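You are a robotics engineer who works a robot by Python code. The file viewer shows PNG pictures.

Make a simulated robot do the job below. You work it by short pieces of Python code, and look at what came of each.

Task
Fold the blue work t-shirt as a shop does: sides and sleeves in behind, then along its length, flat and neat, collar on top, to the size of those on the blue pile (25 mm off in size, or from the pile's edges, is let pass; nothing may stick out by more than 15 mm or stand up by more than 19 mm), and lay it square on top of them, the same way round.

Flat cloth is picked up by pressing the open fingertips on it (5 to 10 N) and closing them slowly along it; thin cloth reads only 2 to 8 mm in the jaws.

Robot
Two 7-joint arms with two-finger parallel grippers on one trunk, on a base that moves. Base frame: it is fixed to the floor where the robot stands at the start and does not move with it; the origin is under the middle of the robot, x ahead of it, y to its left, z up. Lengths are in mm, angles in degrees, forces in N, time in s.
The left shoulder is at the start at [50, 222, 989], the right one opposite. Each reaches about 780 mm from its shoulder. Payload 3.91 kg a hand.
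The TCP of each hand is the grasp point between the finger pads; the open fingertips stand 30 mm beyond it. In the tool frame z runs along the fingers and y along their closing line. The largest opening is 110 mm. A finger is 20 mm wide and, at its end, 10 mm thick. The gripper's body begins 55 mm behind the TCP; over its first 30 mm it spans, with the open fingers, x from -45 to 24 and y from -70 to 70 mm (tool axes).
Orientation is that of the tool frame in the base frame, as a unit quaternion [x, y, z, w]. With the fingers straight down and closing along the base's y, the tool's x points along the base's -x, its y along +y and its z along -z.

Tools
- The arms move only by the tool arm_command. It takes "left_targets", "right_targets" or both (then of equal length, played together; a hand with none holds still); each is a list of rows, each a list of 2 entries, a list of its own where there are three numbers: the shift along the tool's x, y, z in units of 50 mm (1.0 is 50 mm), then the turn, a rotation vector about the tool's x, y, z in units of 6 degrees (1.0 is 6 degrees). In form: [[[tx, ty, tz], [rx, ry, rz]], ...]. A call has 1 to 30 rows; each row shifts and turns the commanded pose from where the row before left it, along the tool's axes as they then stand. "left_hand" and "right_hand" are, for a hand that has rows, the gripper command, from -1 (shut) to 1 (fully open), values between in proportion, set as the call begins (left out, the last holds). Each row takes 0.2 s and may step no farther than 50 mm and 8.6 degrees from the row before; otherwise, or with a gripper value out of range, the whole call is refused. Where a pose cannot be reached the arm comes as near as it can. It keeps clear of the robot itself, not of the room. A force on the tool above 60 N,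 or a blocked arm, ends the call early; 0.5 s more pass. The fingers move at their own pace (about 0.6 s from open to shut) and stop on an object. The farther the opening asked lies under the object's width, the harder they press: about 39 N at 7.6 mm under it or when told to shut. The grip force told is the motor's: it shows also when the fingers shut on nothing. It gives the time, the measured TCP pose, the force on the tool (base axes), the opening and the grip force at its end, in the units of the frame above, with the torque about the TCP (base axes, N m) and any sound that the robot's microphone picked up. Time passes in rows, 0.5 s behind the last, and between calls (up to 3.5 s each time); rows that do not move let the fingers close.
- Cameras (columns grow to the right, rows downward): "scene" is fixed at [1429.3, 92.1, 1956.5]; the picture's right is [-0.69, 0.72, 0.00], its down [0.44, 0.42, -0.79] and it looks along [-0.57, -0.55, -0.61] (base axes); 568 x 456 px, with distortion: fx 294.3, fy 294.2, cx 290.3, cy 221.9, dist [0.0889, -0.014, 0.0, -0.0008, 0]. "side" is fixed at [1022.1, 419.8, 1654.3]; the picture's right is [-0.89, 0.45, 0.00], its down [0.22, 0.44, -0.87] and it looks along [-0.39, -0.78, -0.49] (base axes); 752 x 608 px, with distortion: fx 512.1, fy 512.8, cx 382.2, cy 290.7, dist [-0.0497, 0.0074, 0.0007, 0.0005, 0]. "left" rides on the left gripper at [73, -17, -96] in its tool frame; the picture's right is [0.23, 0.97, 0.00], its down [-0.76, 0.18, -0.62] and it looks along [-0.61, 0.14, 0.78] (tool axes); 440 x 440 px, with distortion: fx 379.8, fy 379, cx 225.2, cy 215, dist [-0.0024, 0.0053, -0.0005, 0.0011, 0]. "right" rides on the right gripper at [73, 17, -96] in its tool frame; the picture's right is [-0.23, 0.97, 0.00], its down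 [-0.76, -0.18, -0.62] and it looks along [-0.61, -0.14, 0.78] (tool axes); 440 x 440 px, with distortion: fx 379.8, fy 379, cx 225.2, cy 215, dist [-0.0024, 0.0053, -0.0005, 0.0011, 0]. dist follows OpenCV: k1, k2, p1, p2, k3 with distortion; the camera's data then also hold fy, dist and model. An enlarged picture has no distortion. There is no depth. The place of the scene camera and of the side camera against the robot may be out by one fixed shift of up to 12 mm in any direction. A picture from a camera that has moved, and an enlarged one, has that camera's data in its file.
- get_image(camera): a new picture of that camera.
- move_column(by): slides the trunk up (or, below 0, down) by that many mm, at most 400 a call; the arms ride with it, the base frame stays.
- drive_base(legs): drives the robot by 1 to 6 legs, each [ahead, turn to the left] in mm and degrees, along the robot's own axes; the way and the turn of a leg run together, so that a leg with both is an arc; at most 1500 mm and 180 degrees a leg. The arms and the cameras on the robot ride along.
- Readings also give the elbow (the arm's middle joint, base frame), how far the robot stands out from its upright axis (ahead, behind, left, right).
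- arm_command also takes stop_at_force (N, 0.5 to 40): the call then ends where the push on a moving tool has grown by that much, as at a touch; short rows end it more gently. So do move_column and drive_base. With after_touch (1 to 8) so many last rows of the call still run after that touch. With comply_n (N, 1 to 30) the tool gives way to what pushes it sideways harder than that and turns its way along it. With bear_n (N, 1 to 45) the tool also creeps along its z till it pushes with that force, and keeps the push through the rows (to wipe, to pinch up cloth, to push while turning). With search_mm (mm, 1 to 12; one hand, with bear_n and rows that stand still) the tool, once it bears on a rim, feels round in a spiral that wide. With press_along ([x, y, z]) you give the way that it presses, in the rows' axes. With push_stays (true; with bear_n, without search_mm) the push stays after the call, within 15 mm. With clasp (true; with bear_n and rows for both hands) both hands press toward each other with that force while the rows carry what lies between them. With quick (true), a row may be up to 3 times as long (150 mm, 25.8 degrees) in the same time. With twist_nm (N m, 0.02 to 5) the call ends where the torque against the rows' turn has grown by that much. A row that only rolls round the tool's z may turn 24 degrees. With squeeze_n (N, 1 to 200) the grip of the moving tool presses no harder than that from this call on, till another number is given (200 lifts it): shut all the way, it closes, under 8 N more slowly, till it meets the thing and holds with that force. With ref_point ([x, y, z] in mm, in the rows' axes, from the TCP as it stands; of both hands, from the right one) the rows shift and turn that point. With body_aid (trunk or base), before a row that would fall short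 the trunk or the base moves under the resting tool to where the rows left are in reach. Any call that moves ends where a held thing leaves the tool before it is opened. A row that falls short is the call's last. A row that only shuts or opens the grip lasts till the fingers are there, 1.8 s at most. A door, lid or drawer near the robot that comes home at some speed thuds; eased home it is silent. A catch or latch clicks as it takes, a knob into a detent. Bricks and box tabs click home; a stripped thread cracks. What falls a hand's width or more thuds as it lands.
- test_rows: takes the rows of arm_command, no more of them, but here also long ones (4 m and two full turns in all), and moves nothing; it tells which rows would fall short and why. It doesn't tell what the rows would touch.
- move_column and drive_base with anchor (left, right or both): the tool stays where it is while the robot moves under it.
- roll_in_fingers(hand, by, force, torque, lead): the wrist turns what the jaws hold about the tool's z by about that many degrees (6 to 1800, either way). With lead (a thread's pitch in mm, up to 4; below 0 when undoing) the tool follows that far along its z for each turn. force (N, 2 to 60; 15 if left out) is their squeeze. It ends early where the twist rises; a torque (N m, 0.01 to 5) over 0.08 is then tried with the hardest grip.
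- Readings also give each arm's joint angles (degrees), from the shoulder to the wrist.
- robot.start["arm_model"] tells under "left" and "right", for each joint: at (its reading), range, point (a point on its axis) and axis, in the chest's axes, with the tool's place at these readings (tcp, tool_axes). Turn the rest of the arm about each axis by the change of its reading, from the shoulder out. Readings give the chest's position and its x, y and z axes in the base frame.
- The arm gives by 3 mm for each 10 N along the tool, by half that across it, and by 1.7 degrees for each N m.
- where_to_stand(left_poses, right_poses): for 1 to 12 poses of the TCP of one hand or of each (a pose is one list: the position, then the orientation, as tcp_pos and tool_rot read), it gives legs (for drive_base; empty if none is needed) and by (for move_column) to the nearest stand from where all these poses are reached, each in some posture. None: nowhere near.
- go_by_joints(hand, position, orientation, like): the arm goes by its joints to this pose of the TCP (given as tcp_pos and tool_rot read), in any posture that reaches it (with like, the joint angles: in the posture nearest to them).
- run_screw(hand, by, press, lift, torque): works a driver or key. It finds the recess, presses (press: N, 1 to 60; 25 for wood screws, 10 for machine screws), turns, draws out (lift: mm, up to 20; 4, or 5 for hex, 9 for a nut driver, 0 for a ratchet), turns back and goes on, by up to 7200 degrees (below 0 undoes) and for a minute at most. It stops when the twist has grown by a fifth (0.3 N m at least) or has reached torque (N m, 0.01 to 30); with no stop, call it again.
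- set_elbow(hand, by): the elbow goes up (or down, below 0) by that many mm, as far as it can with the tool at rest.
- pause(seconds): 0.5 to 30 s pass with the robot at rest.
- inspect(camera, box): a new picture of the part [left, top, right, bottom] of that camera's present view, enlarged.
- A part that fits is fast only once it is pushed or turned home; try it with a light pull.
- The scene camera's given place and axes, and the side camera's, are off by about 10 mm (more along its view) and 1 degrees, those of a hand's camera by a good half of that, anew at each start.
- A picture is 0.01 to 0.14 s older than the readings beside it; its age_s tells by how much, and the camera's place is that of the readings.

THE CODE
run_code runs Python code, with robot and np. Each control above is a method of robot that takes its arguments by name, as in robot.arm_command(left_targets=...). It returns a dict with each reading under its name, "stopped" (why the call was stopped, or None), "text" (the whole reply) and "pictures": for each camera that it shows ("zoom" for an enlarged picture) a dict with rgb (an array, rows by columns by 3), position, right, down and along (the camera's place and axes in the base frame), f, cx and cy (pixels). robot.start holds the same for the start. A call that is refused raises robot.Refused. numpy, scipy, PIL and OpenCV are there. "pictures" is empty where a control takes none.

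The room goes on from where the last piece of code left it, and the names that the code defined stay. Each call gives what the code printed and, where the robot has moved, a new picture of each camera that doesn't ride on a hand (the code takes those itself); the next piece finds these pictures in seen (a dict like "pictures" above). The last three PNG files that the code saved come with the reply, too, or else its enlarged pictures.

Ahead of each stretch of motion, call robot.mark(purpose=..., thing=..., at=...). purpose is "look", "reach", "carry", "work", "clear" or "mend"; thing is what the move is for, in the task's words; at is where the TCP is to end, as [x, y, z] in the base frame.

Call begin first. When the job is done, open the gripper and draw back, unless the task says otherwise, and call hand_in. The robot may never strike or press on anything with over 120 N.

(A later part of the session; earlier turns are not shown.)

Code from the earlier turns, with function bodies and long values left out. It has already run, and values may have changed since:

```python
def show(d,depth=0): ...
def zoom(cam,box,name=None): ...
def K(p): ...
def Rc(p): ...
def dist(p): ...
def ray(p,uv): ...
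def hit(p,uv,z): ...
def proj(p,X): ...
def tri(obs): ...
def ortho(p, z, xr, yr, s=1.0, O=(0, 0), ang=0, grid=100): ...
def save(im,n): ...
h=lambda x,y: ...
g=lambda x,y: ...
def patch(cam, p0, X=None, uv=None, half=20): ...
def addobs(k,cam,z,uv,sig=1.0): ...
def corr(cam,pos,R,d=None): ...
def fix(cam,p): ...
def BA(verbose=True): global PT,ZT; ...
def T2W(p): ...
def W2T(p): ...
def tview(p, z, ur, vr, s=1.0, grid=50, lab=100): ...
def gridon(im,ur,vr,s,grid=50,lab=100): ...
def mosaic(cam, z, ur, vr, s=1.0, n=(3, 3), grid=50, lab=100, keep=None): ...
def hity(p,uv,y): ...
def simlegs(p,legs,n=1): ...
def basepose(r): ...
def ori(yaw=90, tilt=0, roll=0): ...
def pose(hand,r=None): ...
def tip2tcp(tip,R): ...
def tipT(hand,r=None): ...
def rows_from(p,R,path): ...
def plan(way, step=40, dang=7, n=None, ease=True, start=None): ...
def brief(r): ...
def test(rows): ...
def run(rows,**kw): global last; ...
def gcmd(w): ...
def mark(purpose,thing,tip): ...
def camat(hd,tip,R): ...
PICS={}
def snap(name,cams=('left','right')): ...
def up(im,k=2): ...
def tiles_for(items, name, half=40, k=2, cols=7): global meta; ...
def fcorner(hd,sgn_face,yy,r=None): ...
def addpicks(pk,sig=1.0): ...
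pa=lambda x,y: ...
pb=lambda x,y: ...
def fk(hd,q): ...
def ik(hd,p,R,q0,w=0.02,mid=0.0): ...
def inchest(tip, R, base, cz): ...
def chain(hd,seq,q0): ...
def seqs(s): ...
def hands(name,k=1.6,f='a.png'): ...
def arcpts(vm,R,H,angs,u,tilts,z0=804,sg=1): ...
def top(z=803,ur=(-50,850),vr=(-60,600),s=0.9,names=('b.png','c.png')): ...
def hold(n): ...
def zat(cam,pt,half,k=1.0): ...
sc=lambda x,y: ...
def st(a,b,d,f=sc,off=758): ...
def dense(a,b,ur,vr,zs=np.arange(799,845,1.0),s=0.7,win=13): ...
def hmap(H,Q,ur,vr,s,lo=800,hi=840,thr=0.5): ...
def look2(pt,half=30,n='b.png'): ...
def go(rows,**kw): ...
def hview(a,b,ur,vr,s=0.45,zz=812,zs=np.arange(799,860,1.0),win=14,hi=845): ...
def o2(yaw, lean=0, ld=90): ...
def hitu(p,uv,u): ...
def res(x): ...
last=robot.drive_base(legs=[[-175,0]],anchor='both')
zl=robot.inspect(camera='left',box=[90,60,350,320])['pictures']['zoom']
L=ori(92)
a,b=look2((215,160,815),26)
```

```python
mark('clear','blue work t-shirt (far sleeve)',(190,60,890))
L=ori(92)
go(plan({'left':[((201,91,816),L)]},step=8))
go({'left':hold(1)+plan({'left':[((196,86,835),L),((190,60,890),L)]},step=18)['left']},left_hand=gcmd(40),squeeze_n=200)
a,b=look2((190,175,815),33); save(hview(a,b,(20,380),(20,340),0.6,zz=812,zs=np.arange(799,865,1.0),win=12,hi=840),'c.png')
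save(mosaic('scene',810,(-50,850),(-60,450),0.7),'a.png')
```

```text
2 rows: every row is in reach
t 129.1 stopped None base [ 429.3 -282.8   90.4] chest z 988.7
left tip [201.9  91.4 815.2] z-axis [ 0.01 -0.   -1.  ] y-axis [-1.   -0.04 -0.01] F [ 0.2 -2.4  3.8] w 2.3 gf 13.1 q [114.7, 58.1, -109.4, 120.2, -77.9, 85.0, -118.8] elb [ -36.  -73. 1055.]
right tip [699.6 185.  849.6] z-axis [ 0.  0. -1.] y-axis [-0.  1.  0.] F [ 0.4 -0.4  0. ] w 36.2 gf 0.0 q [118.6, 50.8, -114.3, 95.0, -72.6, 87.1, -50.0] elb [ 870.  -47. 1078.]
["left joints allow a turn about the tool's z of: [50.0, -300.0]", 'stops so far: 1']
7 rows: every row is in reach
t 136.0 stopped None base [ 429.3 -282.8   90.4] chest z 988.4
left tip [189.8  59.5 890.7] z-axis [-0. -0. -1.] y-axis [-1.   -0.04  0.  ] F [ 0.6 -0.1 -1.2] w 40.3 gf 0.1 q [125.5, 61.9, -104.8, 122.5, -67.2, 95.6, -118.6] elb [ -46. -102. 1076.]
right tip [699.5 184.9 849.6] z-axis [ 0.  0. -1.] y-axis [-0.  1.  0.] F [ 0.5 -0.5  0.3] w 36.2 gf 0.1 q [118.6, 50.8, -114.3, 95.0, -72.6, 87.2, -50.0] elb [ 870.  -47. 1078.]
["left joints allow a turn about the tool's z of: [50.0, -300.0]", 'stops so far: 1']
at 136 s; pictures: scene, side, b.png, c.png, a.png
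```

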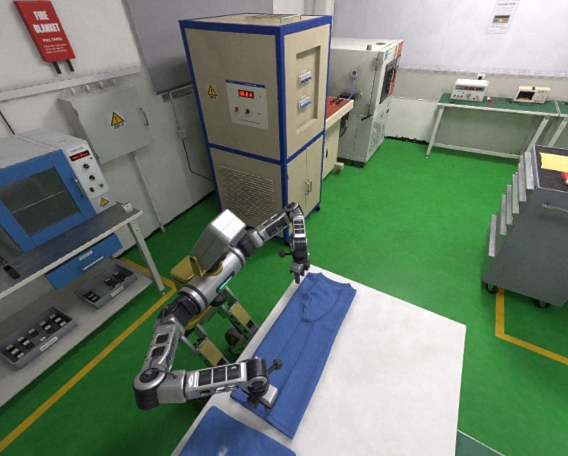

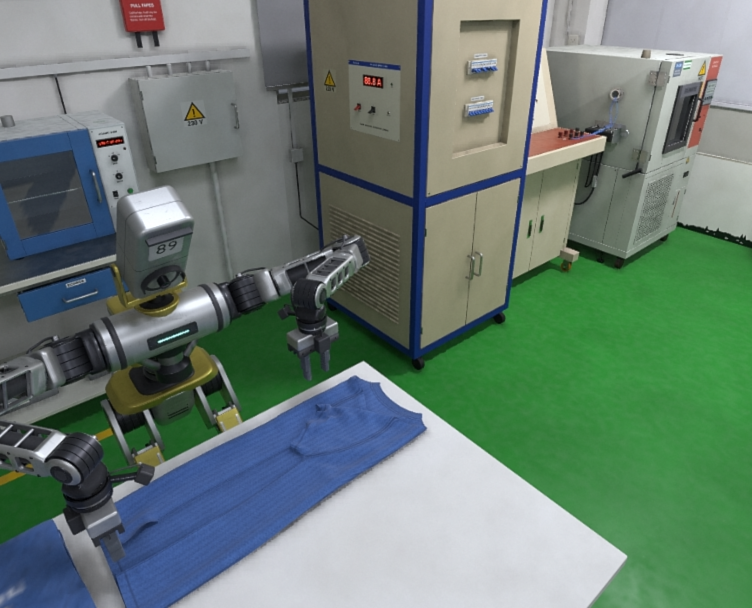

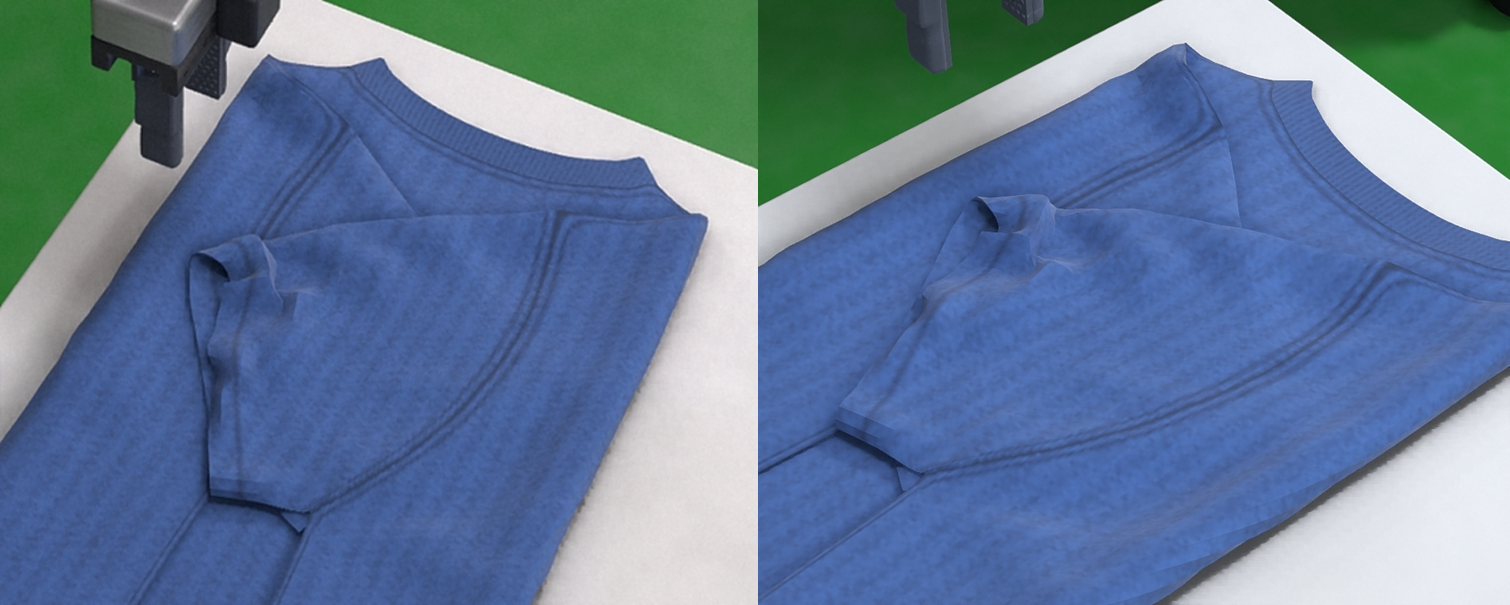

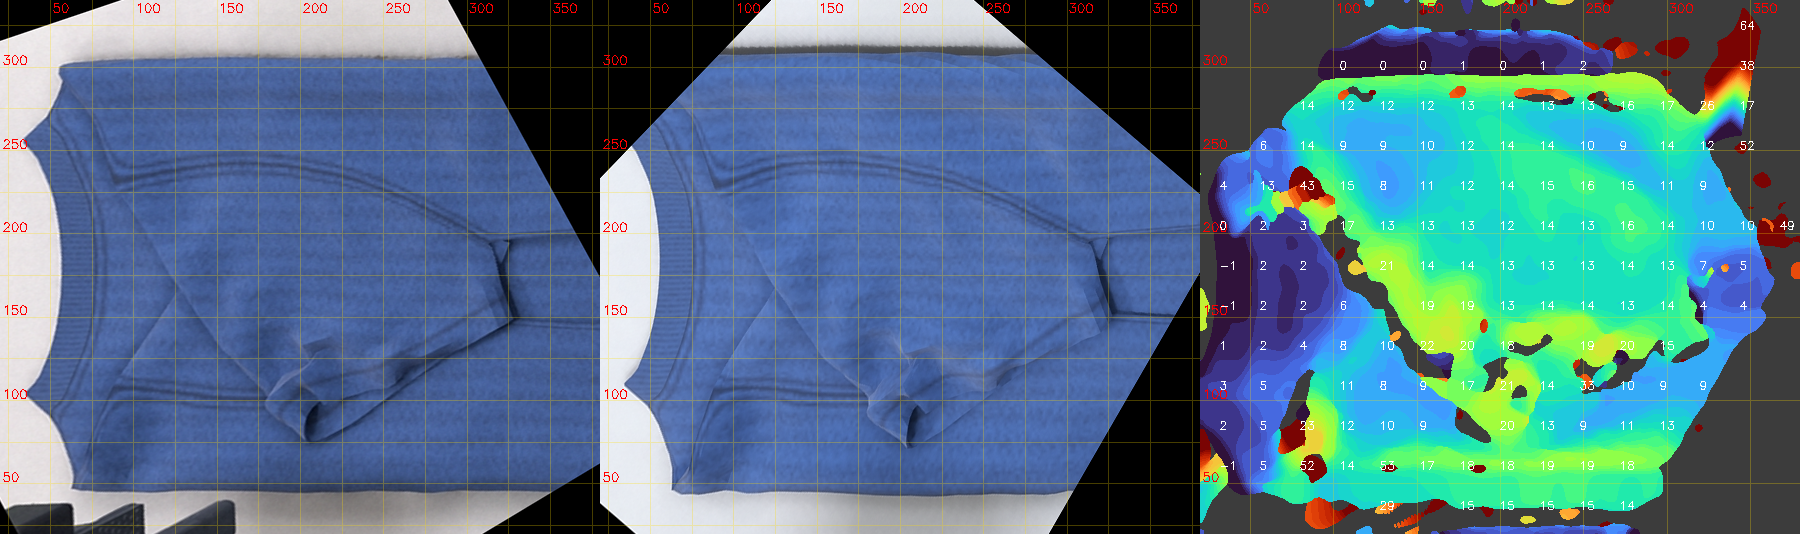

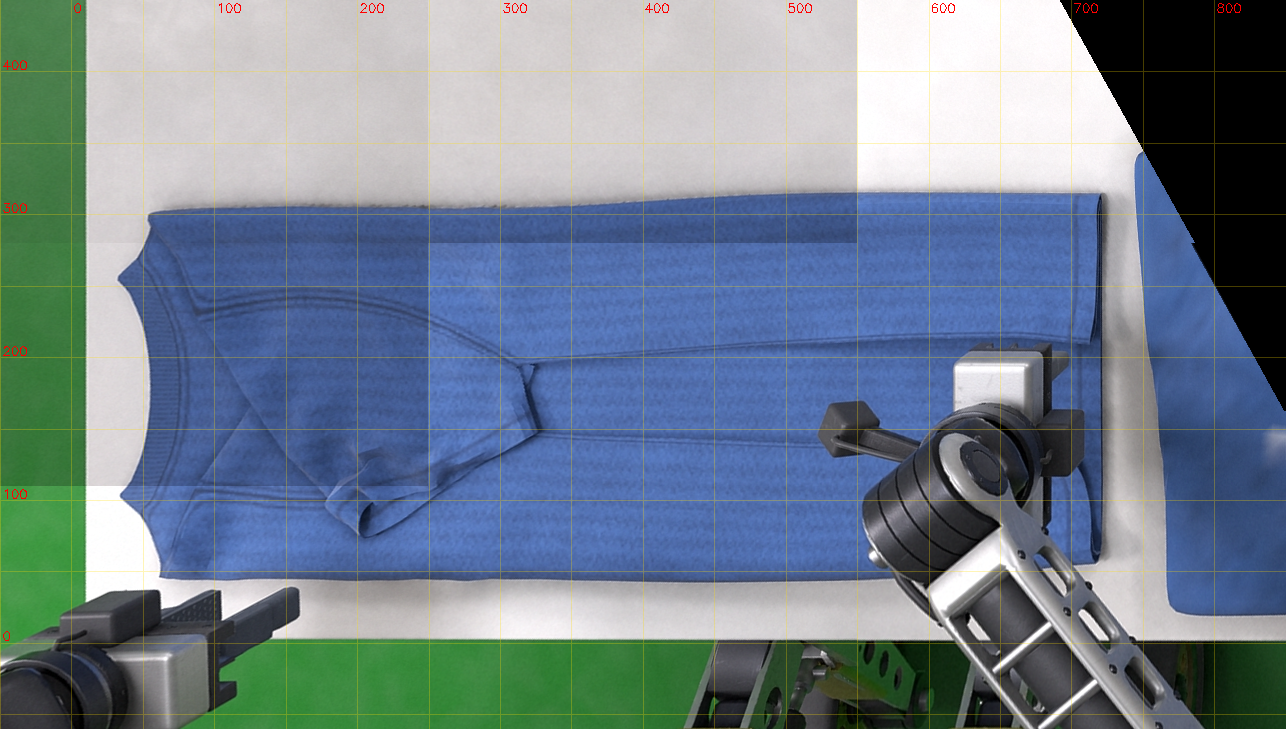

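```python
def segd(a,b,c,d):
    s=np.linspace(0,1,12)[:,None]; P=a+s*(b-a); Q=c+s*(d-c); return np.linalg.norm(P[:,None]-Q[None],axis=2).min()
def caps(hd,q):
    t,M,p,_=fk(hd,q); cam=t+M@np.array([73,-17 if hd=='left' else 17,-100])
    return [(p[1],p[3],45),(p[3],p[5],42),(p[5],t-M[:,2]*90,45),(t+M@[-8,-45,-80],t+M@[-8,45,-80],36),(cam,cam+1e-3,24)]
BODY=[(np.array([50,-170.,0]),np.array([50,170.,0]),72),(np.array([20,0,120.]),np.array([20,0,260.]),90),(np.array([36,0,-60.]),np.array([36,0,-150.]),48)]
def clear(ql,qr):
    A,B=caps('left',ql),caps('right',qr)
    c1=min(segd(a,b,c,d)-r-s for a,b,r in A for c,d,s in B)
    c2=min(segd(a,b,c,d)-r-s for a,b,r in A[1:]+B[1:] for c,d,s in BODY)
    return round(c1),round(c2)
def both(seq,ql,qr):
    for nm,(tl,Rl),(tr,Rr),B,cz in seq:
        ql,el,_=ik('left',*inchest(tl,Rl,B,cz),ql,w=0.005,mid=1.0); qr,er,_=ik('right',*inchest(tr,Rr,B,cz),qr,w=0.005,mid=1.0)
        print(f'{nm:10s}',np.round(ql).astype(int),round(el,1),np.round(qr).astype(int),round(er,1),'clear',clear(ql,qr))
    return ql,qr
ql0=np.array(last['left_joint angles'])+[0,0,0,0,0,0,200]; qr0=np.array(last['right_joint angles'])+[0,0,0,0,0,0,90]
for v0 in(-190,-230):
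    B0=(429,v0,90); B1_=(410,v0+35,145)
    P=[(683,0,0,B0),(560,100,0,B0),(460,180,0,B0),(330,190,8,B0),(330,190,8,(420,v0+20,118)),(300,175,12,(420,v0+20,118)),(300,175,12,B1_),(200,100,22,B1_),(111,22,30,B1_)]
    both([(f'{u},{B[2]}',((u,86,803+hh),o2(270,t,0)),((u,281,803+hh),o2(270,t,0)),B,988) for u,hh,t,B in P],ql0,qr0); print()
```

```text
683,90     [ 99 -23 -90  77 -82  84 100] 39.3 [ 108   50 -108   95  -79   85   43] 0.0 clear (52, 117)
560,90     [121  -9 -91  91 -59  85  98] 0.0 [ 120   29 -108   87  -64   89   54] 0.0 clear (54, 111)
460,90     [135  11 -92 101 -45  88  89] 0.0 [ 129    9 -111   67  -50   94   53] 0.0 clear (54, 122)
330,90     [137  42 -93 119 -44  90  80] 0.0 [118 -23 -90  27 -73 113  51] 10.1 clear (44, 132)
330,118    [133  14 -89 102 -43  85  61] 0.0 [ 136   21 -118   79  -49  100   76] 0.0 clear (54, 110)
300,118    [130  21 -91 107 -44  82  58] 0.0 [ 134   12 -121   72  -47  100   75] 0.0 clear (54, 121)
300,145    [131  -4 -87  89 -40  82  39] 0.0 [ 150   53 -126  105  -53  108   98] 0.0 clear (54, 81)
200,145    [115  10 -96  94 -45  78  24] 0.0 [ 129   32 -126   86  -54  103   96] 0.0 clear (54, 150)
111,145    [ 101   17 -100   84  -49   80    6] 0.0 [ 108   10 -128   51  -55  107   86] 0.0 clear (54, 195)

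683,90     [ 97 -23 -90  71 -83  85  94] 37.8 [ 106   44 -107   84  -78   85   38] 0.0 clear (57, 151)
560,90     [120  -9 -93  84 -60  86  91] 0.0 [ 118   24 -109   75  -64   90   47] 0.0 clear (46, 151)
460,90     [134  10 -96  95 -46  89  82] 0.0 [ 125    3 -113   52  -50   97   45] 0.0 clear (42, 153)
330,90     [136  40 -98 112 -46  90  73] 0.0 [116 -23 -90  22 -77 111  46] 29.3 clear (29, 151)
330,118    [132   9 -93  93 -43  85  55] 0.0 [ 133   19 -120   70  -51  101   69] 0.0 clear (54, 149)
300,118    [129  17 -95  98 -44  82  52] 0.0 [ 130   10 -123   62  -49  103   67] 0.0 clear (54, 159)
300,145    [130 -11 -90  78 -40  84  34] 0.0 [ 149   53 -129   98  -57  109   90] 0.0 clear (54, 101)
200,145    [114   2 -97  82 -45  80  21] 0.0 [ 127   32 -128   79  -57  104   89] 0.0 clear (54, 172)
111,145    [ 100    9 -101   72  -47   82    3] 0.0 [ 105    9 -128   41  -59  109   78] 0.0 clear (54, 193)
at 136 s; pictures: none, as the robot has not moved
```

```python
B0=(440,-192,76); Bm=(440,-192,110); Be=(420,-165,142)
P=[(683,0,0,B0),(570,100,0,B0),(470,190,0,B0),(470,190,0,Bm),(385,235,4,Bm),(300,185,12,Bm),(300,185,12,Be),(200,100,22,Be),(111,22,32,Be),(40,15,5,Be)]
_=both([(f'{u},{B[2]}',((u,86,803+hh),o2(270,t,0)),((u,281,803+hh),o2(270,t,0)),B,988) for u,hh,t,B in P],ql0,qr0)
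def seqprint(): pass
# afterwards: pins for turning the packet
def pin(c,ang,a,b): 
    r=np.radians(ang); return (c[0]+a*np.cos(r)-b*np.sin(r),c[1]+a*np.sin(r)+b*np.cos(r),815)
for B in((420,-165,142),(400,-230,110)):
  for y0 in(270,90):
    print(B,y0)
    _=both([(f'{ang}',(pin(c,ang,-20,80),o2(y0+ang)),(pin(c,ang,85,-80),o2(y0+ang)),B,988) for c,ang in(((199,177),0),((250,170),45),((300,109),90))],[120,30,-110,80,-60,90,0 if y0==270 else -140],[120,30,-110,80,-60,90,60 if y0==270 else -100])
```

```text
683,76     [102 -16 -95  78 -77  85 107] 0.0 [ 104   25 -106   78  -75   83   37] 0.0 clear (20, 162)
570,76     [123   5 -94 102 -58  83 108] 0.0 [ 117    8 -106   69  -61   89   43] 0.0 clear (36, 126)
470,76     [138  24 -94 110 -43  91  99] 0.0 [ 125  -14 -106   40  -50  101   39] 0.0 clear (26, 125)
470,110    [138  -7 -89  85 -42  89  72] 0.0 [ 138   36 -116   89  -53   97   66] 0.0 clear (54, 97)
385,110    [140  10 -92  92 -38  92  64] 0.0 [ 139   14 -120   66  -44  102   62] 0.0 clear (54, 125)
300,110    [132  30 -95 108 -44  85  58] 0.0 [ 128   -7 -122   44  -45  106   61] 0.0 clear (54, 149)
300,142    [131  -2 -89  88 -39  84  38] 0.0 [ 148   46 -127   98  -52  107   93] 0.0 clear (54, 105)
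200,142    [115  12 -97  93 -46  78  24] 0.0 [ 126   25 -126   78  -54  103   91] 0.0 clear (54, 167)
111,142    [ 100   20 -100   82  -48   81    5] 0.0 [ 102   -2 -129   30  -57  113   76] 0.0 clear (54, 184)
40,142     [ 107   18 -105   86  -68   81   11] 0.0 [ 104    9 -111   47  -67   91   86] 0.0 clear (54, 194)
(420, -165, 142) 270
0          [ 97 -23 -90  44 -84  91  15] 11.0 [ 123   40 -110  139  -72   73  143] 0.0 clear (46, 81)
45         [101 -16 -95  60 -77  89  68] 0.0 [ 129   71 -118  144  -74   86   77] 9.5 clear (44, 105)
90         [ 113    0 -102  101  -69   75  134] 0.0 [ 126   78 -114  144  -76   91   26] 6.0 clear (53, 87)
(420, -165, 142) 90
0          [  97  -23  -90   44  -84   91 -165] 10.9 [ 117   42 -105  139  -74   78  -36] 0.0 clear (22, 91)
45         [ 100  -16  -95   60  -77   89 -112] 0.0 [ 128   71 -117  144  -74   86 -103] 9.4 clear (22, 56)
90         [110   1 -98 101 -72  79 -45] 0.0 [ 124   79 -113  144  -76   92 -154] 5.9 clear (31, 95)
(400, -230, 110) 270
0          [ 105    9 -107   64  -70   84   31] 0.0 [ 114   15 -105  109  -71   76  108] 0.0 clear (52, 173)
45         [ 107   17 -106   80  -72   82   84] 0.0 [ 110   35 -104  112  -76   82   49] 0.0 clear (52, 192)
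90         [ 122   24 -115  114  -66   69  149] 0.0 [ 109   37 -104  109  -76   83   -1] 0.0 clear (52, 166)
(400, -230, 110) 90
0          [ 102   10 -103   64  -74   86 -148] 0.0 [ 113   16 -104  109  -71   76  -71] 0.0 clear (32, 142)
45         [ 106   18 -105   80  -73   83  -95] 0.0 [ 109   35 -103  111  -76   83 -131] 0.0 clear (32, 175)
90         [ 112   27 -104  114  -74   79  -27] 0.0 [  85   36  -75  112  -90  103 -172] 14.8 clear (21, 171)
at 136 s; pictures: none, as the robot has not moved
```

```python
def rebase(tip,yaw,Bfrom,Bto):
    d=np.radians(Bto[2]-Bfrom[2]); x,y=tip[0]-Bfrom[0],tip[1]-Bfrom[1]
    return (Bto[0]+x*np.cos(d)-y*np.sin(d),Bto[1]+x*np.sin(d)+y*np.cos(d),tip[2]),yaw+Bto[2]-Bfrom[2]
Bn=basepose(last); print(simlegs(Bn,[[92,-14.4]]))
tl,yl=rebase((680,88,880),270,B0,Bn); tr,yr=rebase((683,283,880),270,B0,Bn); print(np.round(tl),yl,np.round(tr),yr)
mark('reach','blue work t-shirt (hem corners)',(683,86,805))
rows=plan({'left':[((330,55,900),o2(155)),((470,50,895),o2(220)),(tl,o2(yl))],'right':[((670,215,880),o2(-25)),((625,235,885),o2(-50)),(tr,o2(yr))]},step=35,dang=8)
go(rows,left_hand=gcmd(48),right_hand=gcmd(48))
last=robot.drive_base(legs=[[92,-14.4]]); brief(last)
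snap('s28'); hands('s28')
save(np.hstack([tview(fix(c,PICS[('s28',c)]),809,(600,780),vr,0.3,10,50) for c,vr in(('left',(0,180)),('right',(170,350)))]),'b.png')
```

```text
[(440, -192, np.float64(76.0))]
[592.  48. 880.] 284.39223591195463 [547. 238. 880.] 284.39223591195463
Traceback (most recent call last):
  File "code53", line 9, in <module>
    go(rows,left_hand=gcmd(48),right_hand=gcmd(48))
    ~~^^^^^^^^^^^^^^^^^^^^^^^^^^^^^^^^^^^^^^^^^^^^^
  File "code33", line 3, in go
    t=test(rows)
  File "code12", line 44, in test
    t=robot.test_rows(**{hd+'_targets':v for hd,v in rows.items()}); print(len(next(iter(rows.values()))),'rows:',t['text']); return t
Refused: the rows must be a list of 1 to 30 entries
at 136 s; pictures: none, as the robot has not moved
```

```python
rows=plan({'left':[((330,55,900),o2(156)),((465,50,895),o2(220)),(tl,o2(yl))],'right':[((660,210,880),o2(-25)),((605,228,885),o2(-50)),(tr,o2(yr))]},step=35,dang=7.5,ease=False)
print(len(rows['left']))
go(rows,left_hand=gcmd(48),right_hand=gcmd(48))
last=robot.drive_base(legs=[[92,-14.4]]); brief(last)
snap('s28'); hands('s28')
save(np.hstack([tview(fix(c,PICS[('s28',c)]),809,(600,780),vr,0.3,10,50) for c,vr in(('left',(0,180)),('right',(170,350)))]),'b.png')
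```

```text
26
26 rows: every row is in reach
t 142.4 stopped None base [ 429.3 -282.8   90.4] chest z 988.3
left tip [592.3  49.1 878.4] z-axis [-0.01 -0.   -1.  ] y-axis [ 0.97  0.25 -0.01] F [-1.6 -1.2  0.3] w 48.1 gf 0.0 q [125.4, -17.3, -104.3, 74.6, -49.9, 78.4, 97.4] elb [ 313.   -2. 1146.]
right tip [546.8 238.2 879.9] z-axis [ 0.   -0.01 -1.  ] y-axis [0.97 0.25 0.  ] F [-0.2 -0.9  0.9] w 48.1 gf 0.0 q [119.5, 20.1, -117.6, 73.3, -58.7, 84.1, 30.6] elb [ 737.   24. 1121.]
["left joints allow a turn about the tool's z of: [280.0, -50.0]", "right joints allow a turn about the tool's z of: [150.0, -200.0]", 'stops so far: 1']
t 143.9 stopped None base [ 436.9 -189.    76.1] chest z 988.3
left tip [679.2  88.3 878.9] z-axis [-0.01  0.   -1.  ] y-axis [ 1.    0.   -0.01] F [-1.5 -3.   0.8] w 48.1 gf 0.0 q [125.5, -17.1, -104.2, 74.9, -49.9, 78.4, 97.4] elb [ 396.  108. 1146.]
right tip [682.3 283.4 880.1] z-axis [ 0. -0. -1.] y-axis [ 1.   -0.01  0.  ] F [-0.2  0.9  0.3] w 48.1 gf 0.2 q [119.6, 20.1, -117.6, 73.4, -58.7, 84.0, 31.1] elb [ 813.   28. 1121.]
['stops so far: 1']
at 144 s; pictures: scene, side, a.png, b.png
```

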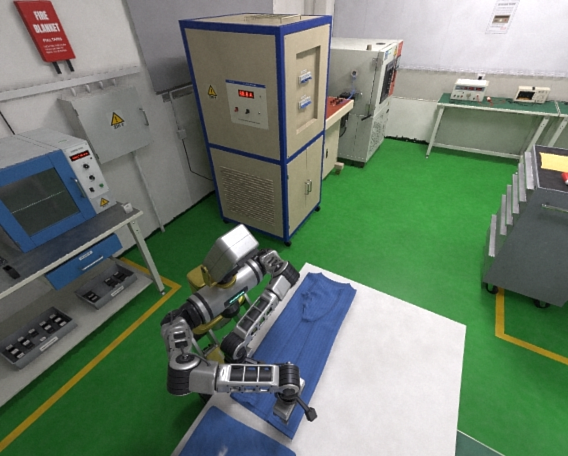

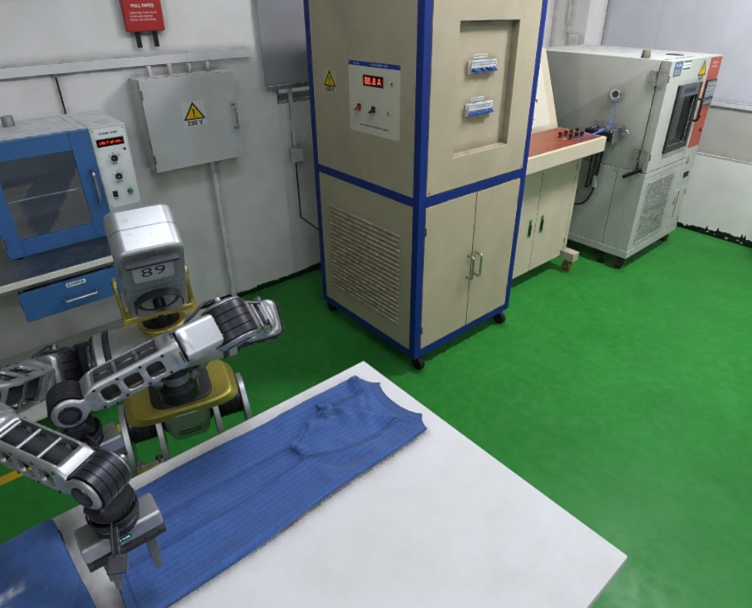

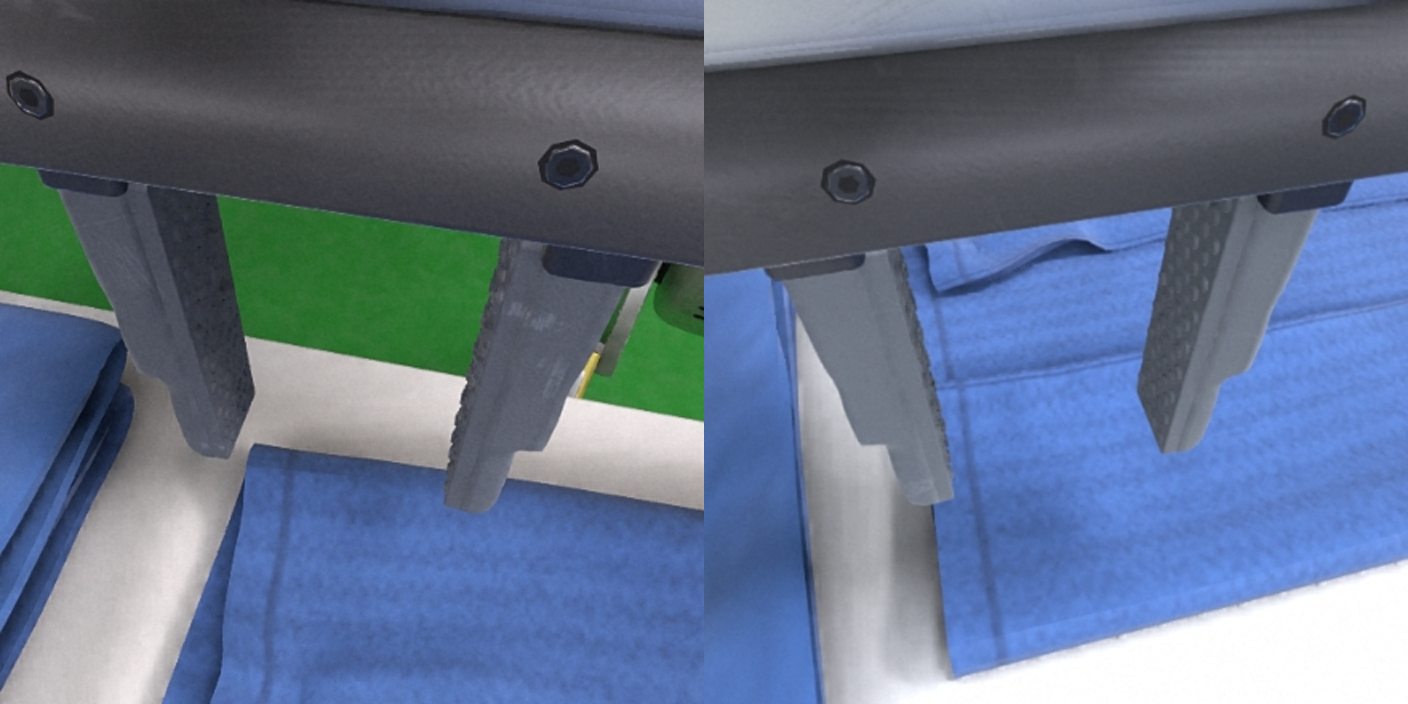

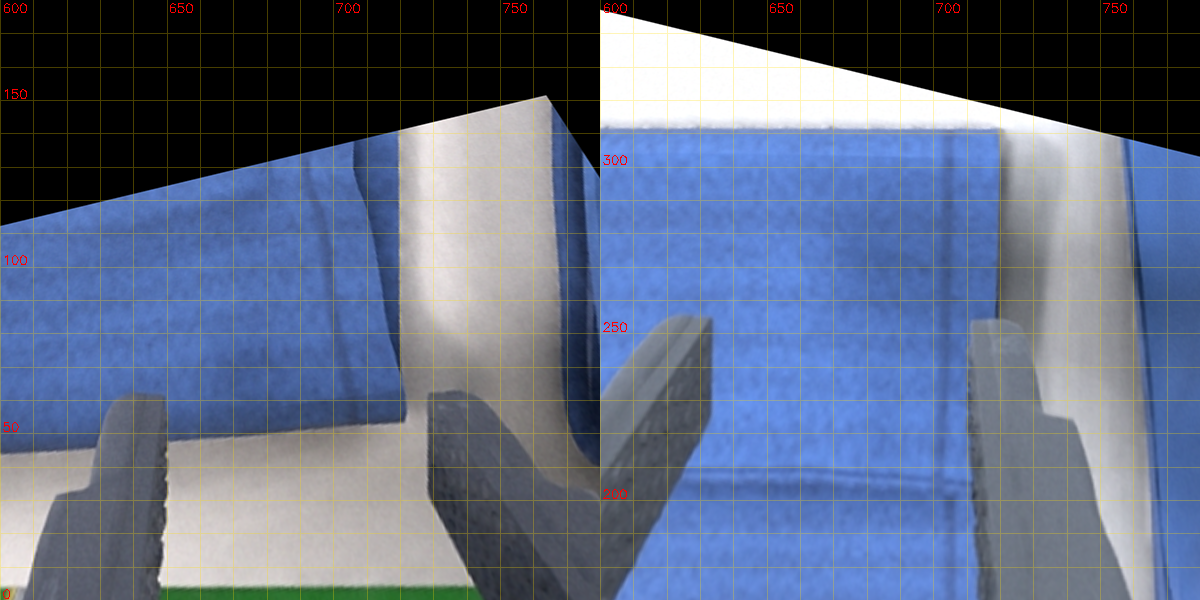

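```python
go(plan({'left':[((683,86,845),o2(270)),((683,86,811),o2(270))],'right':[((683,280,845),o2(270)),((683,280,811),o2(270))]},step=20),left_hand=gcmd(44),right_hand=gcmd(44))
run({'left':hold(8),'right':hold(8)},bear_n=8)
snap('s29'); hands('s29')
```

```text
4 rows: every row is in reach
t 145.2 stopped None base [ 436.9 -188.5   76. ] chest z 988.3
left tip [682.8  86.5 811.1] z-axis [-0.01  0.   -1.  ] y-axis [ 1.    0.   -0.01] F [ 1.4 -1.8  1.5] w 44.1 gf 0.0 q [119.8, -19.7, -109.8, 77.7, -53.9, 70.3, 99.9] elb [ 411.  117. 1119.]
right tip [683.2 279.9 810.5] z-axis [ 0.   -0.01 -1.  ] y-axis [1. 0. 0.] F [ 0.1  1.1 -0.7] w 44.1 gf 0.0 q [113.8, 21.5, -120.0, 78.5, -63.5, 76.0, 33.5] elb [ 823.   37. 1093.]
["left joints allow a turn about the tool's z of: [280.0, -30.0]", "right joints allow a turn about the tool's z of: [150.0, -210.0]", 'stops so far: 1']
t 147.0 stopped None base [ 436.9 -188.5   76. ] chest z 988.3
left tip [683.   86.1 804.5] z-axis [-0.  0. -1.] y-axis [ 1.  0. -0.] F [-1.3 -2.2  7.5] w 44.1 gf 0.0 q [119.2, -20.0, -110.5, 78.0, -54.4, 69.4, 100.3] elb [ 412.  118. 1116.]
right tip [683.4 280.5 804.2] z-axis [ 0.01  0.   -1.  ] y-axis [ 1.   -0.    0.01] F [ 1.1 -1.   8. ] w 44.4 gf 0.5 q [113.1, 21.5, -120.3, 78.6, -64.1, 75.2, 33.8] elb [ 824.   38. 1090.]
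["left joints allow a turn about the tool's z of: [280.0, -30.0]", "right joints allow a turn about the tool's z of: [150.0, -210.0]", 'stops so far: 1']
at 147 s; pictures: scene, side, a.png
```

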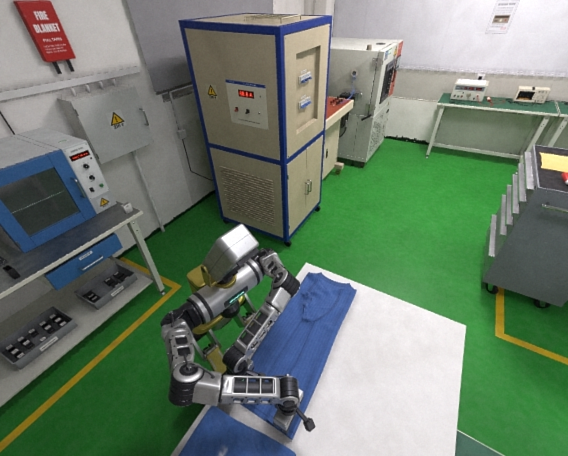

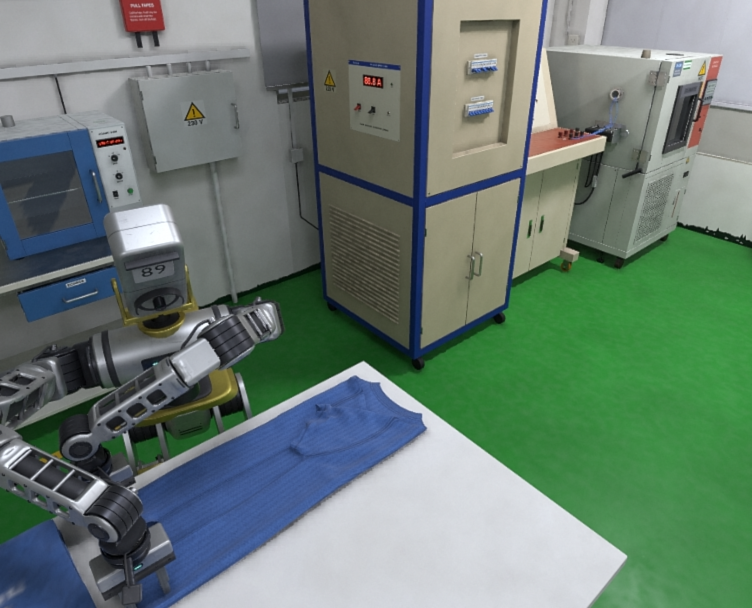

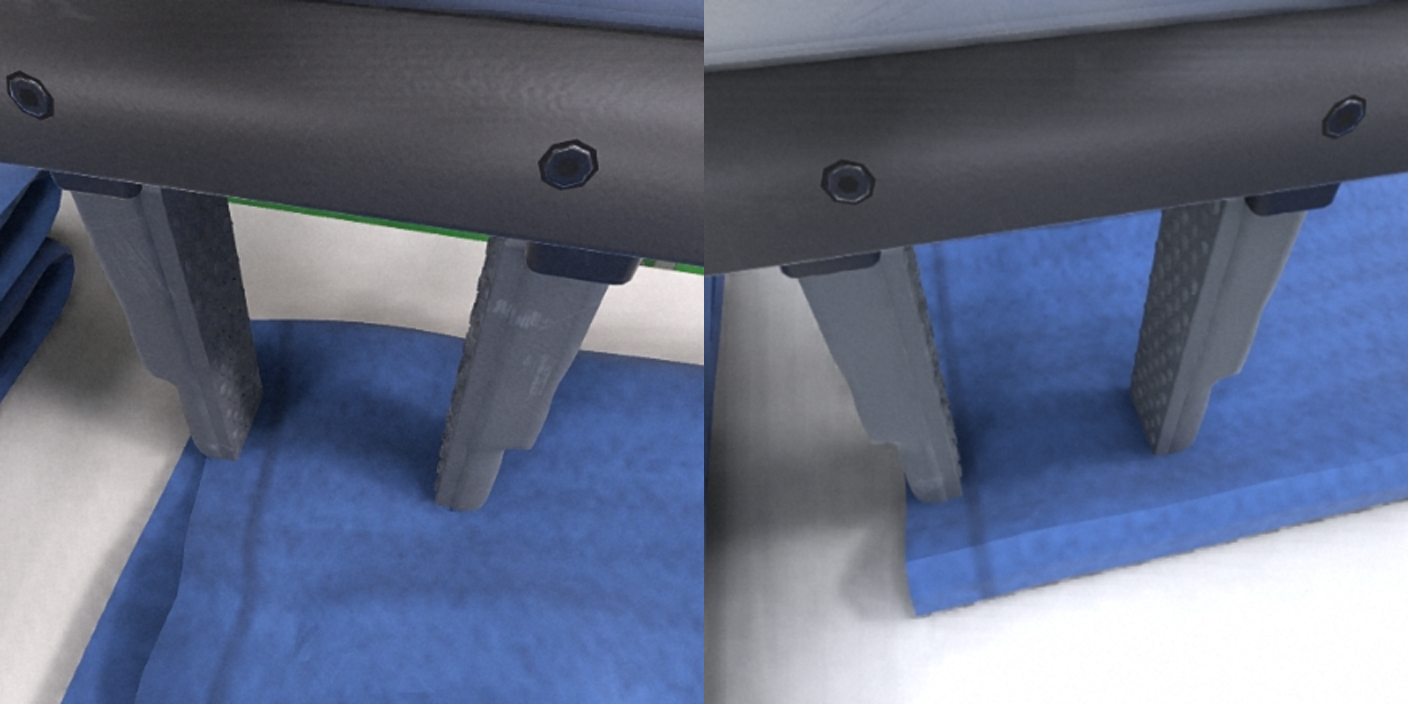

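```python
mark('work','blue work t-shirt (pinch up the hem)',(666,86,804))
dy=[2.6,1.8,1.7,1.7,1.7,1.7,1.7,1.6,1.5,1.2]
rr=[[[0,-d/50,0],[0,0,0]] for d in dy]
run({'left':rr,'right':rr},bear_n=8,squeeze_n=7.5,left_hand=-1,right_hand=-1)
run({'left':hold(2),'right':hold(2)},squeeze_n=25,left_hand=-1,right_hand=-1)
snap('s30'); hands('s30')
```

```text
t 150.0 stopped None base [ 436.9 -188.5   76. ] chest z 988.3
left tip [666.3  85.8 803.7] z-axis [ 0.01 -0.   -1.  ] y-axis [ 1.   -0.    0.01] F [ 3.2 -3.   9.5] w 4.9 gf 9.1 q [120.2, -16.5, -110.6, 83.8, -55.2, 67.0, 101.8] elb [ 397.  126. 1123.]
right tip [666.3 280.6 804.4] z-axis [ 0.01  0.01 -1.  ] y-axis [ 1.   -0.    0.01] F [ 2.  -0.3  7.9] w 13.0 gf 5.7 q [113.1, 19.8, -119.7, 79.2, -64.3, 74.5, 36.2] elb [ 815.   43. 1091.]
["left joints allow a turn about the tool's z of: [280.0, -50.0]", "right joints allow a turn about the tool's z of: [150.0, -210.0]", 'stops so far: 1']
t 151.0 stopped None base [ 436.9 -188.5   76. ] chest z 988.3
left tip [666.3  86.  803.8] z-axis [ 0.  0. -1.] y-axis [1. 0. 0.] F [ 2.6 -2.4  7.7] w 4.1 gf 24.3 q [120.3, -16.8, -110.7, 83.5, -55.1, 67.3, 101.9] elb [ 398.  125. 1123.]
right tip [665.9 280.6 804.2] z-axis [ 0.    0.01 -1.  ] y-axis [ 1. -0.  0.] F [0.3 0.5 7.7] w 7.8 gf 22.1 q [113.1, 19.9, -119.6, 79.2, -64.2, 74.5, 36.3] elb [ 815.   43. 1091.]
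["left joints allow a turn about the tool's z of: [280.0, -50.0]", "right joints allow a turn about the tool's z of: [150.0, -210.0]", 'stops so far: 1']
at 151 s; pictures: scene, side, a.png
```

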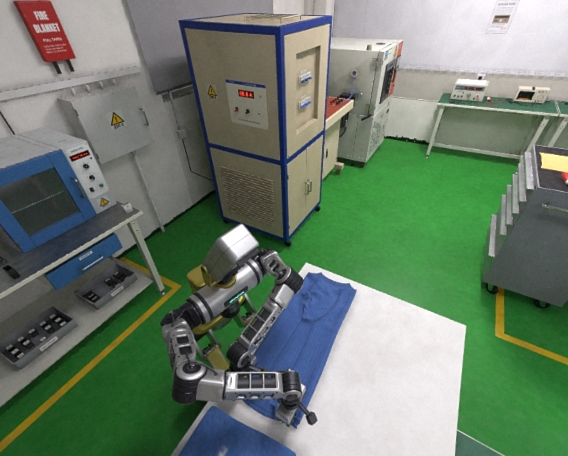

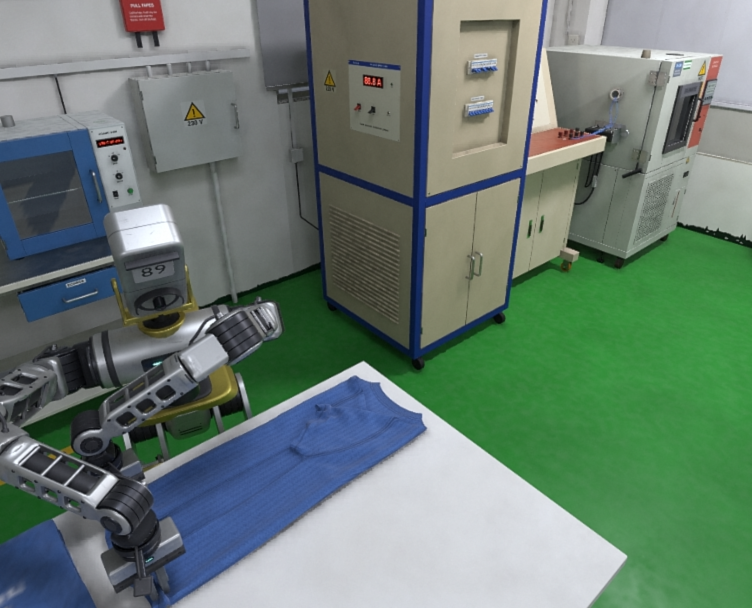

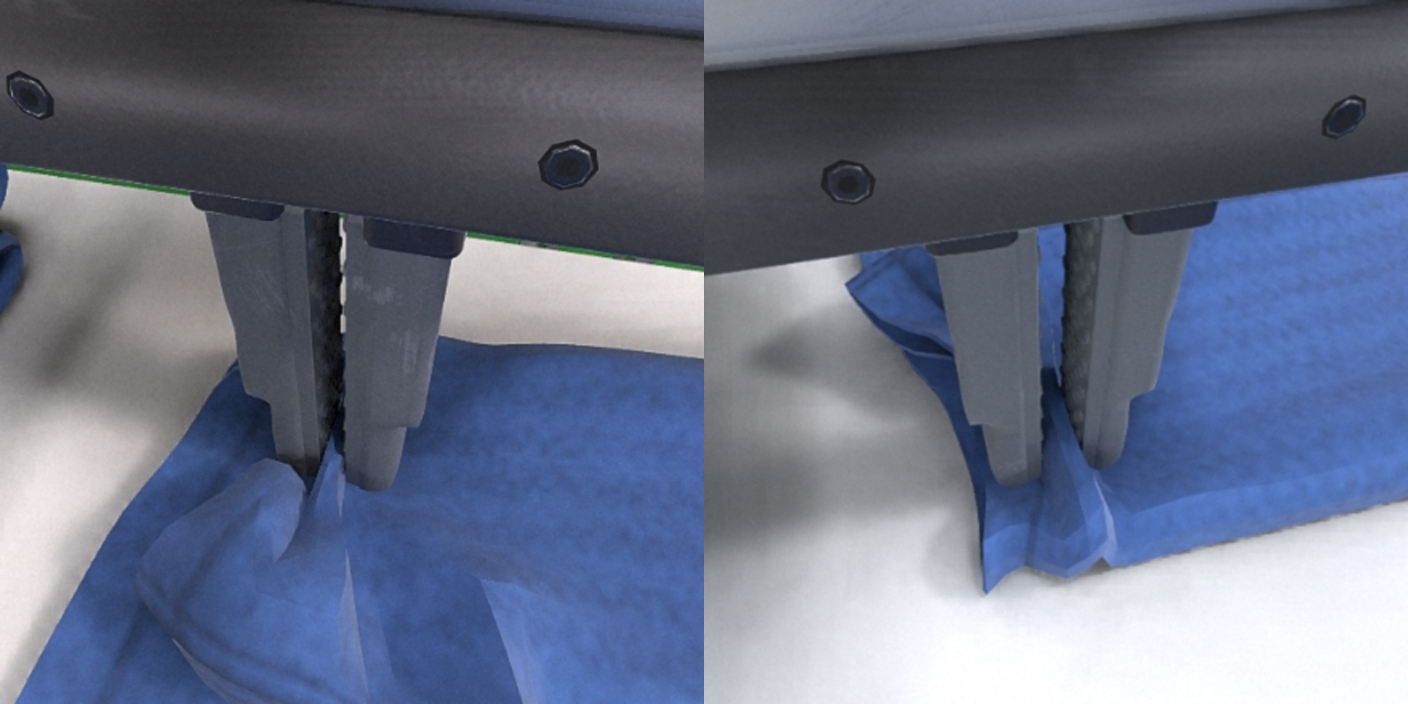

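```python
save(np.hstack([tview(fix(c,PICS[('s30',c)]),806,(600,780),vr,0.3,10,50) for c,vr in(('left',(0,180)),('right',(170,350)))]),'a.png')
a,b=look2((670,110,810),24)
zl=robot.inspect(camera='left',box=[120,0,380,260])['pictures']['zoom']; save(up(zl['rgb'][::-1,::-1],2.2),'c.png')
```

```text
at 151 s; pictures: a.png, b.png, c.png
```

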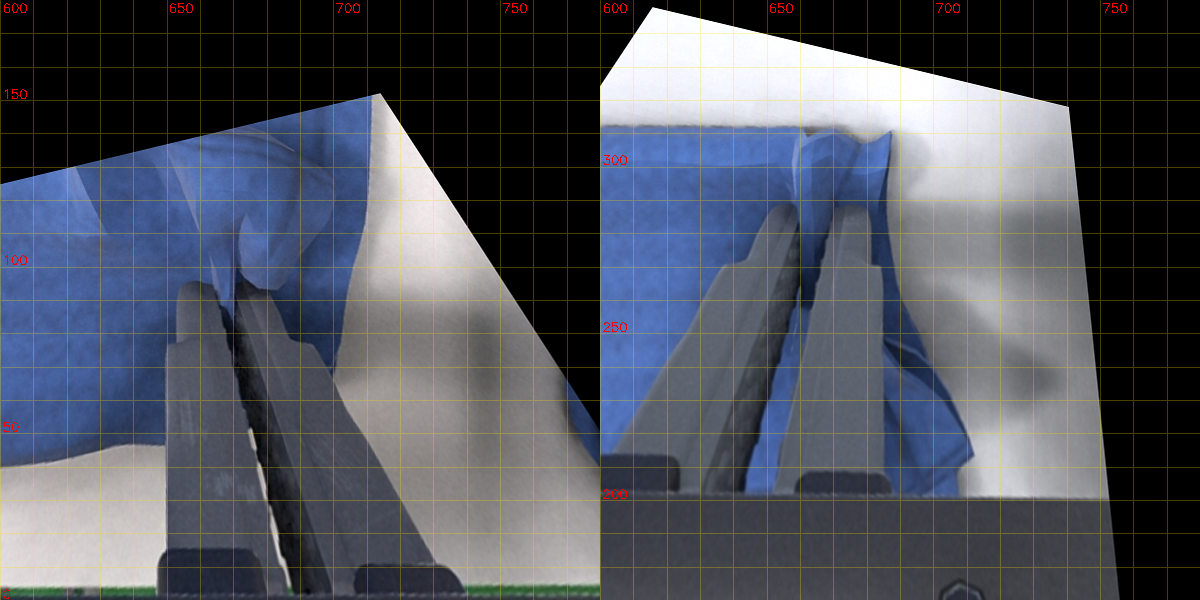

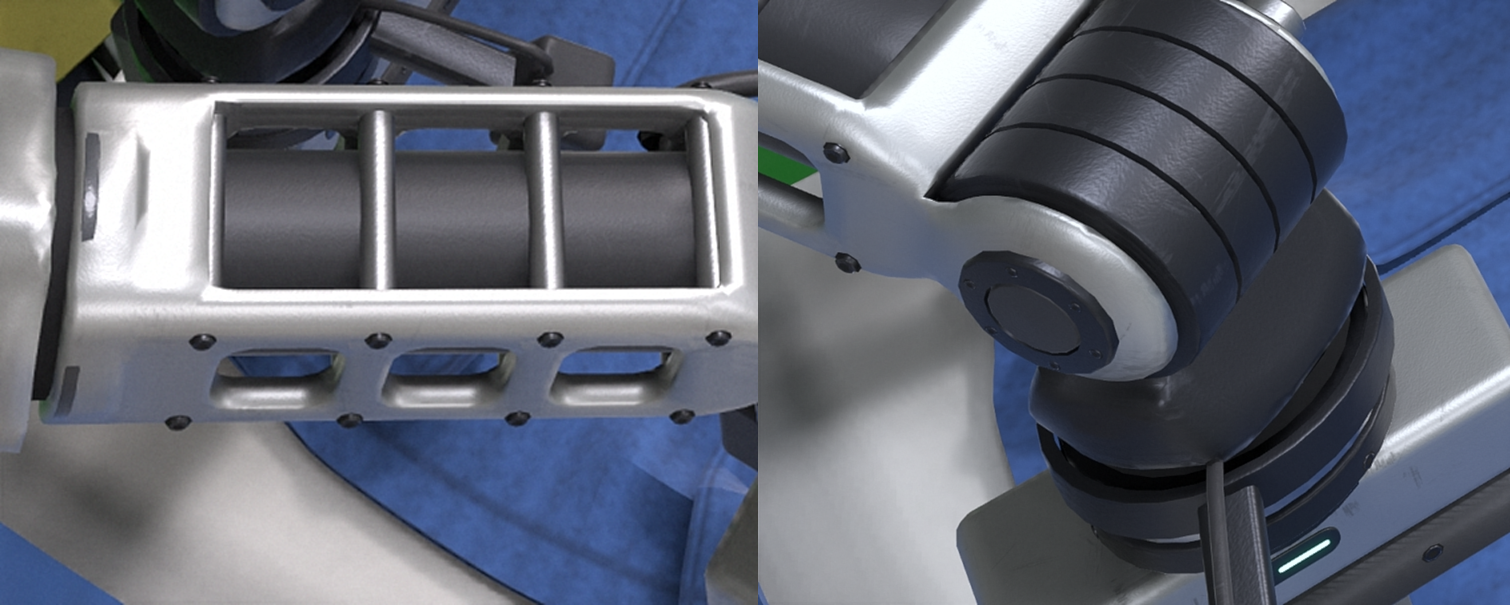

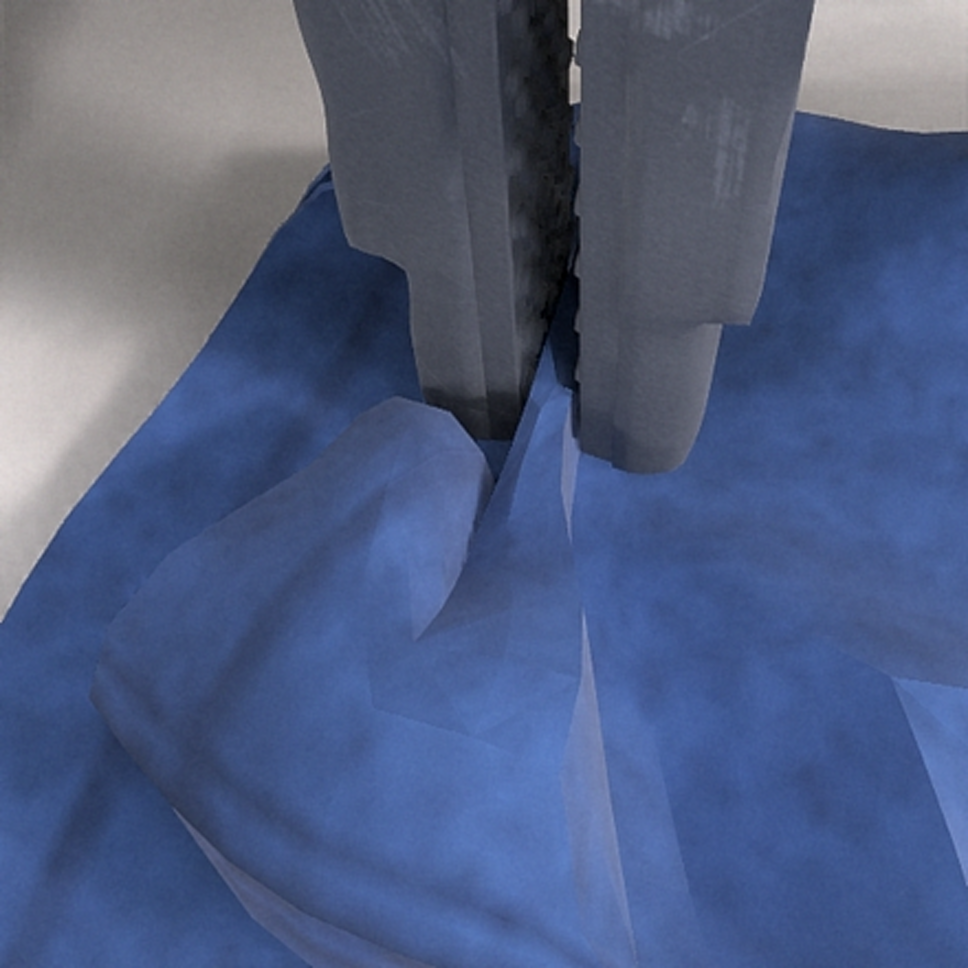

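```python
mark('mend','blue work t-shirt (pinch the near hem corner anew)',(682,86,810))
go(plan({'left':[((670,86,811),o2(270)),((681,86,812),o2(270))]},step=9,ease=False),left_hand=gcmd(40),squeeze_n=200)
snap('s31',('left',))
save(up(PICS[('s31','left')]['rgb'][::-1,::-1],2.2),'a.png')
save(tview(fix('left',PICS[('s31','left')]),805,(600,780),(20,160),0.2,10,50),'b.png')
```

```text
3 rows: every row is in reach
t 152.1 stopped None base [ 436.9 -188.5   76. ] chest z 988.3
left tip [680.1  86.  808.7] z-axis [-0.01 -0.   -1.  ] y-axis [ 1.   -0.   -0.01] F [-3.  -2.8  0.7] w 40.0 gf 0.1 q [119.6, -19.3, -109.9, 78.6, -54.2, 69.9, 99.8] elb [ 409.  119. 1118.]
right tip [665.9 280.7 804.2] z-axis [ 0.    0.01 -1.  ] y-axis [ 1. -0.  0.] F [0.4 0.1 7.9] w 7.8 gf 21.5 q [113.1, 19.9, -119.6, 79.2, -64.1, 74.5, 36.3] elb [ 816.   43. 1091.]
["left joints allow a turn about the tool's z of: [280.0, -30.0]", 'stops so far: 1']
at 152 s; pictures: scene, side, a.png, b.png
```

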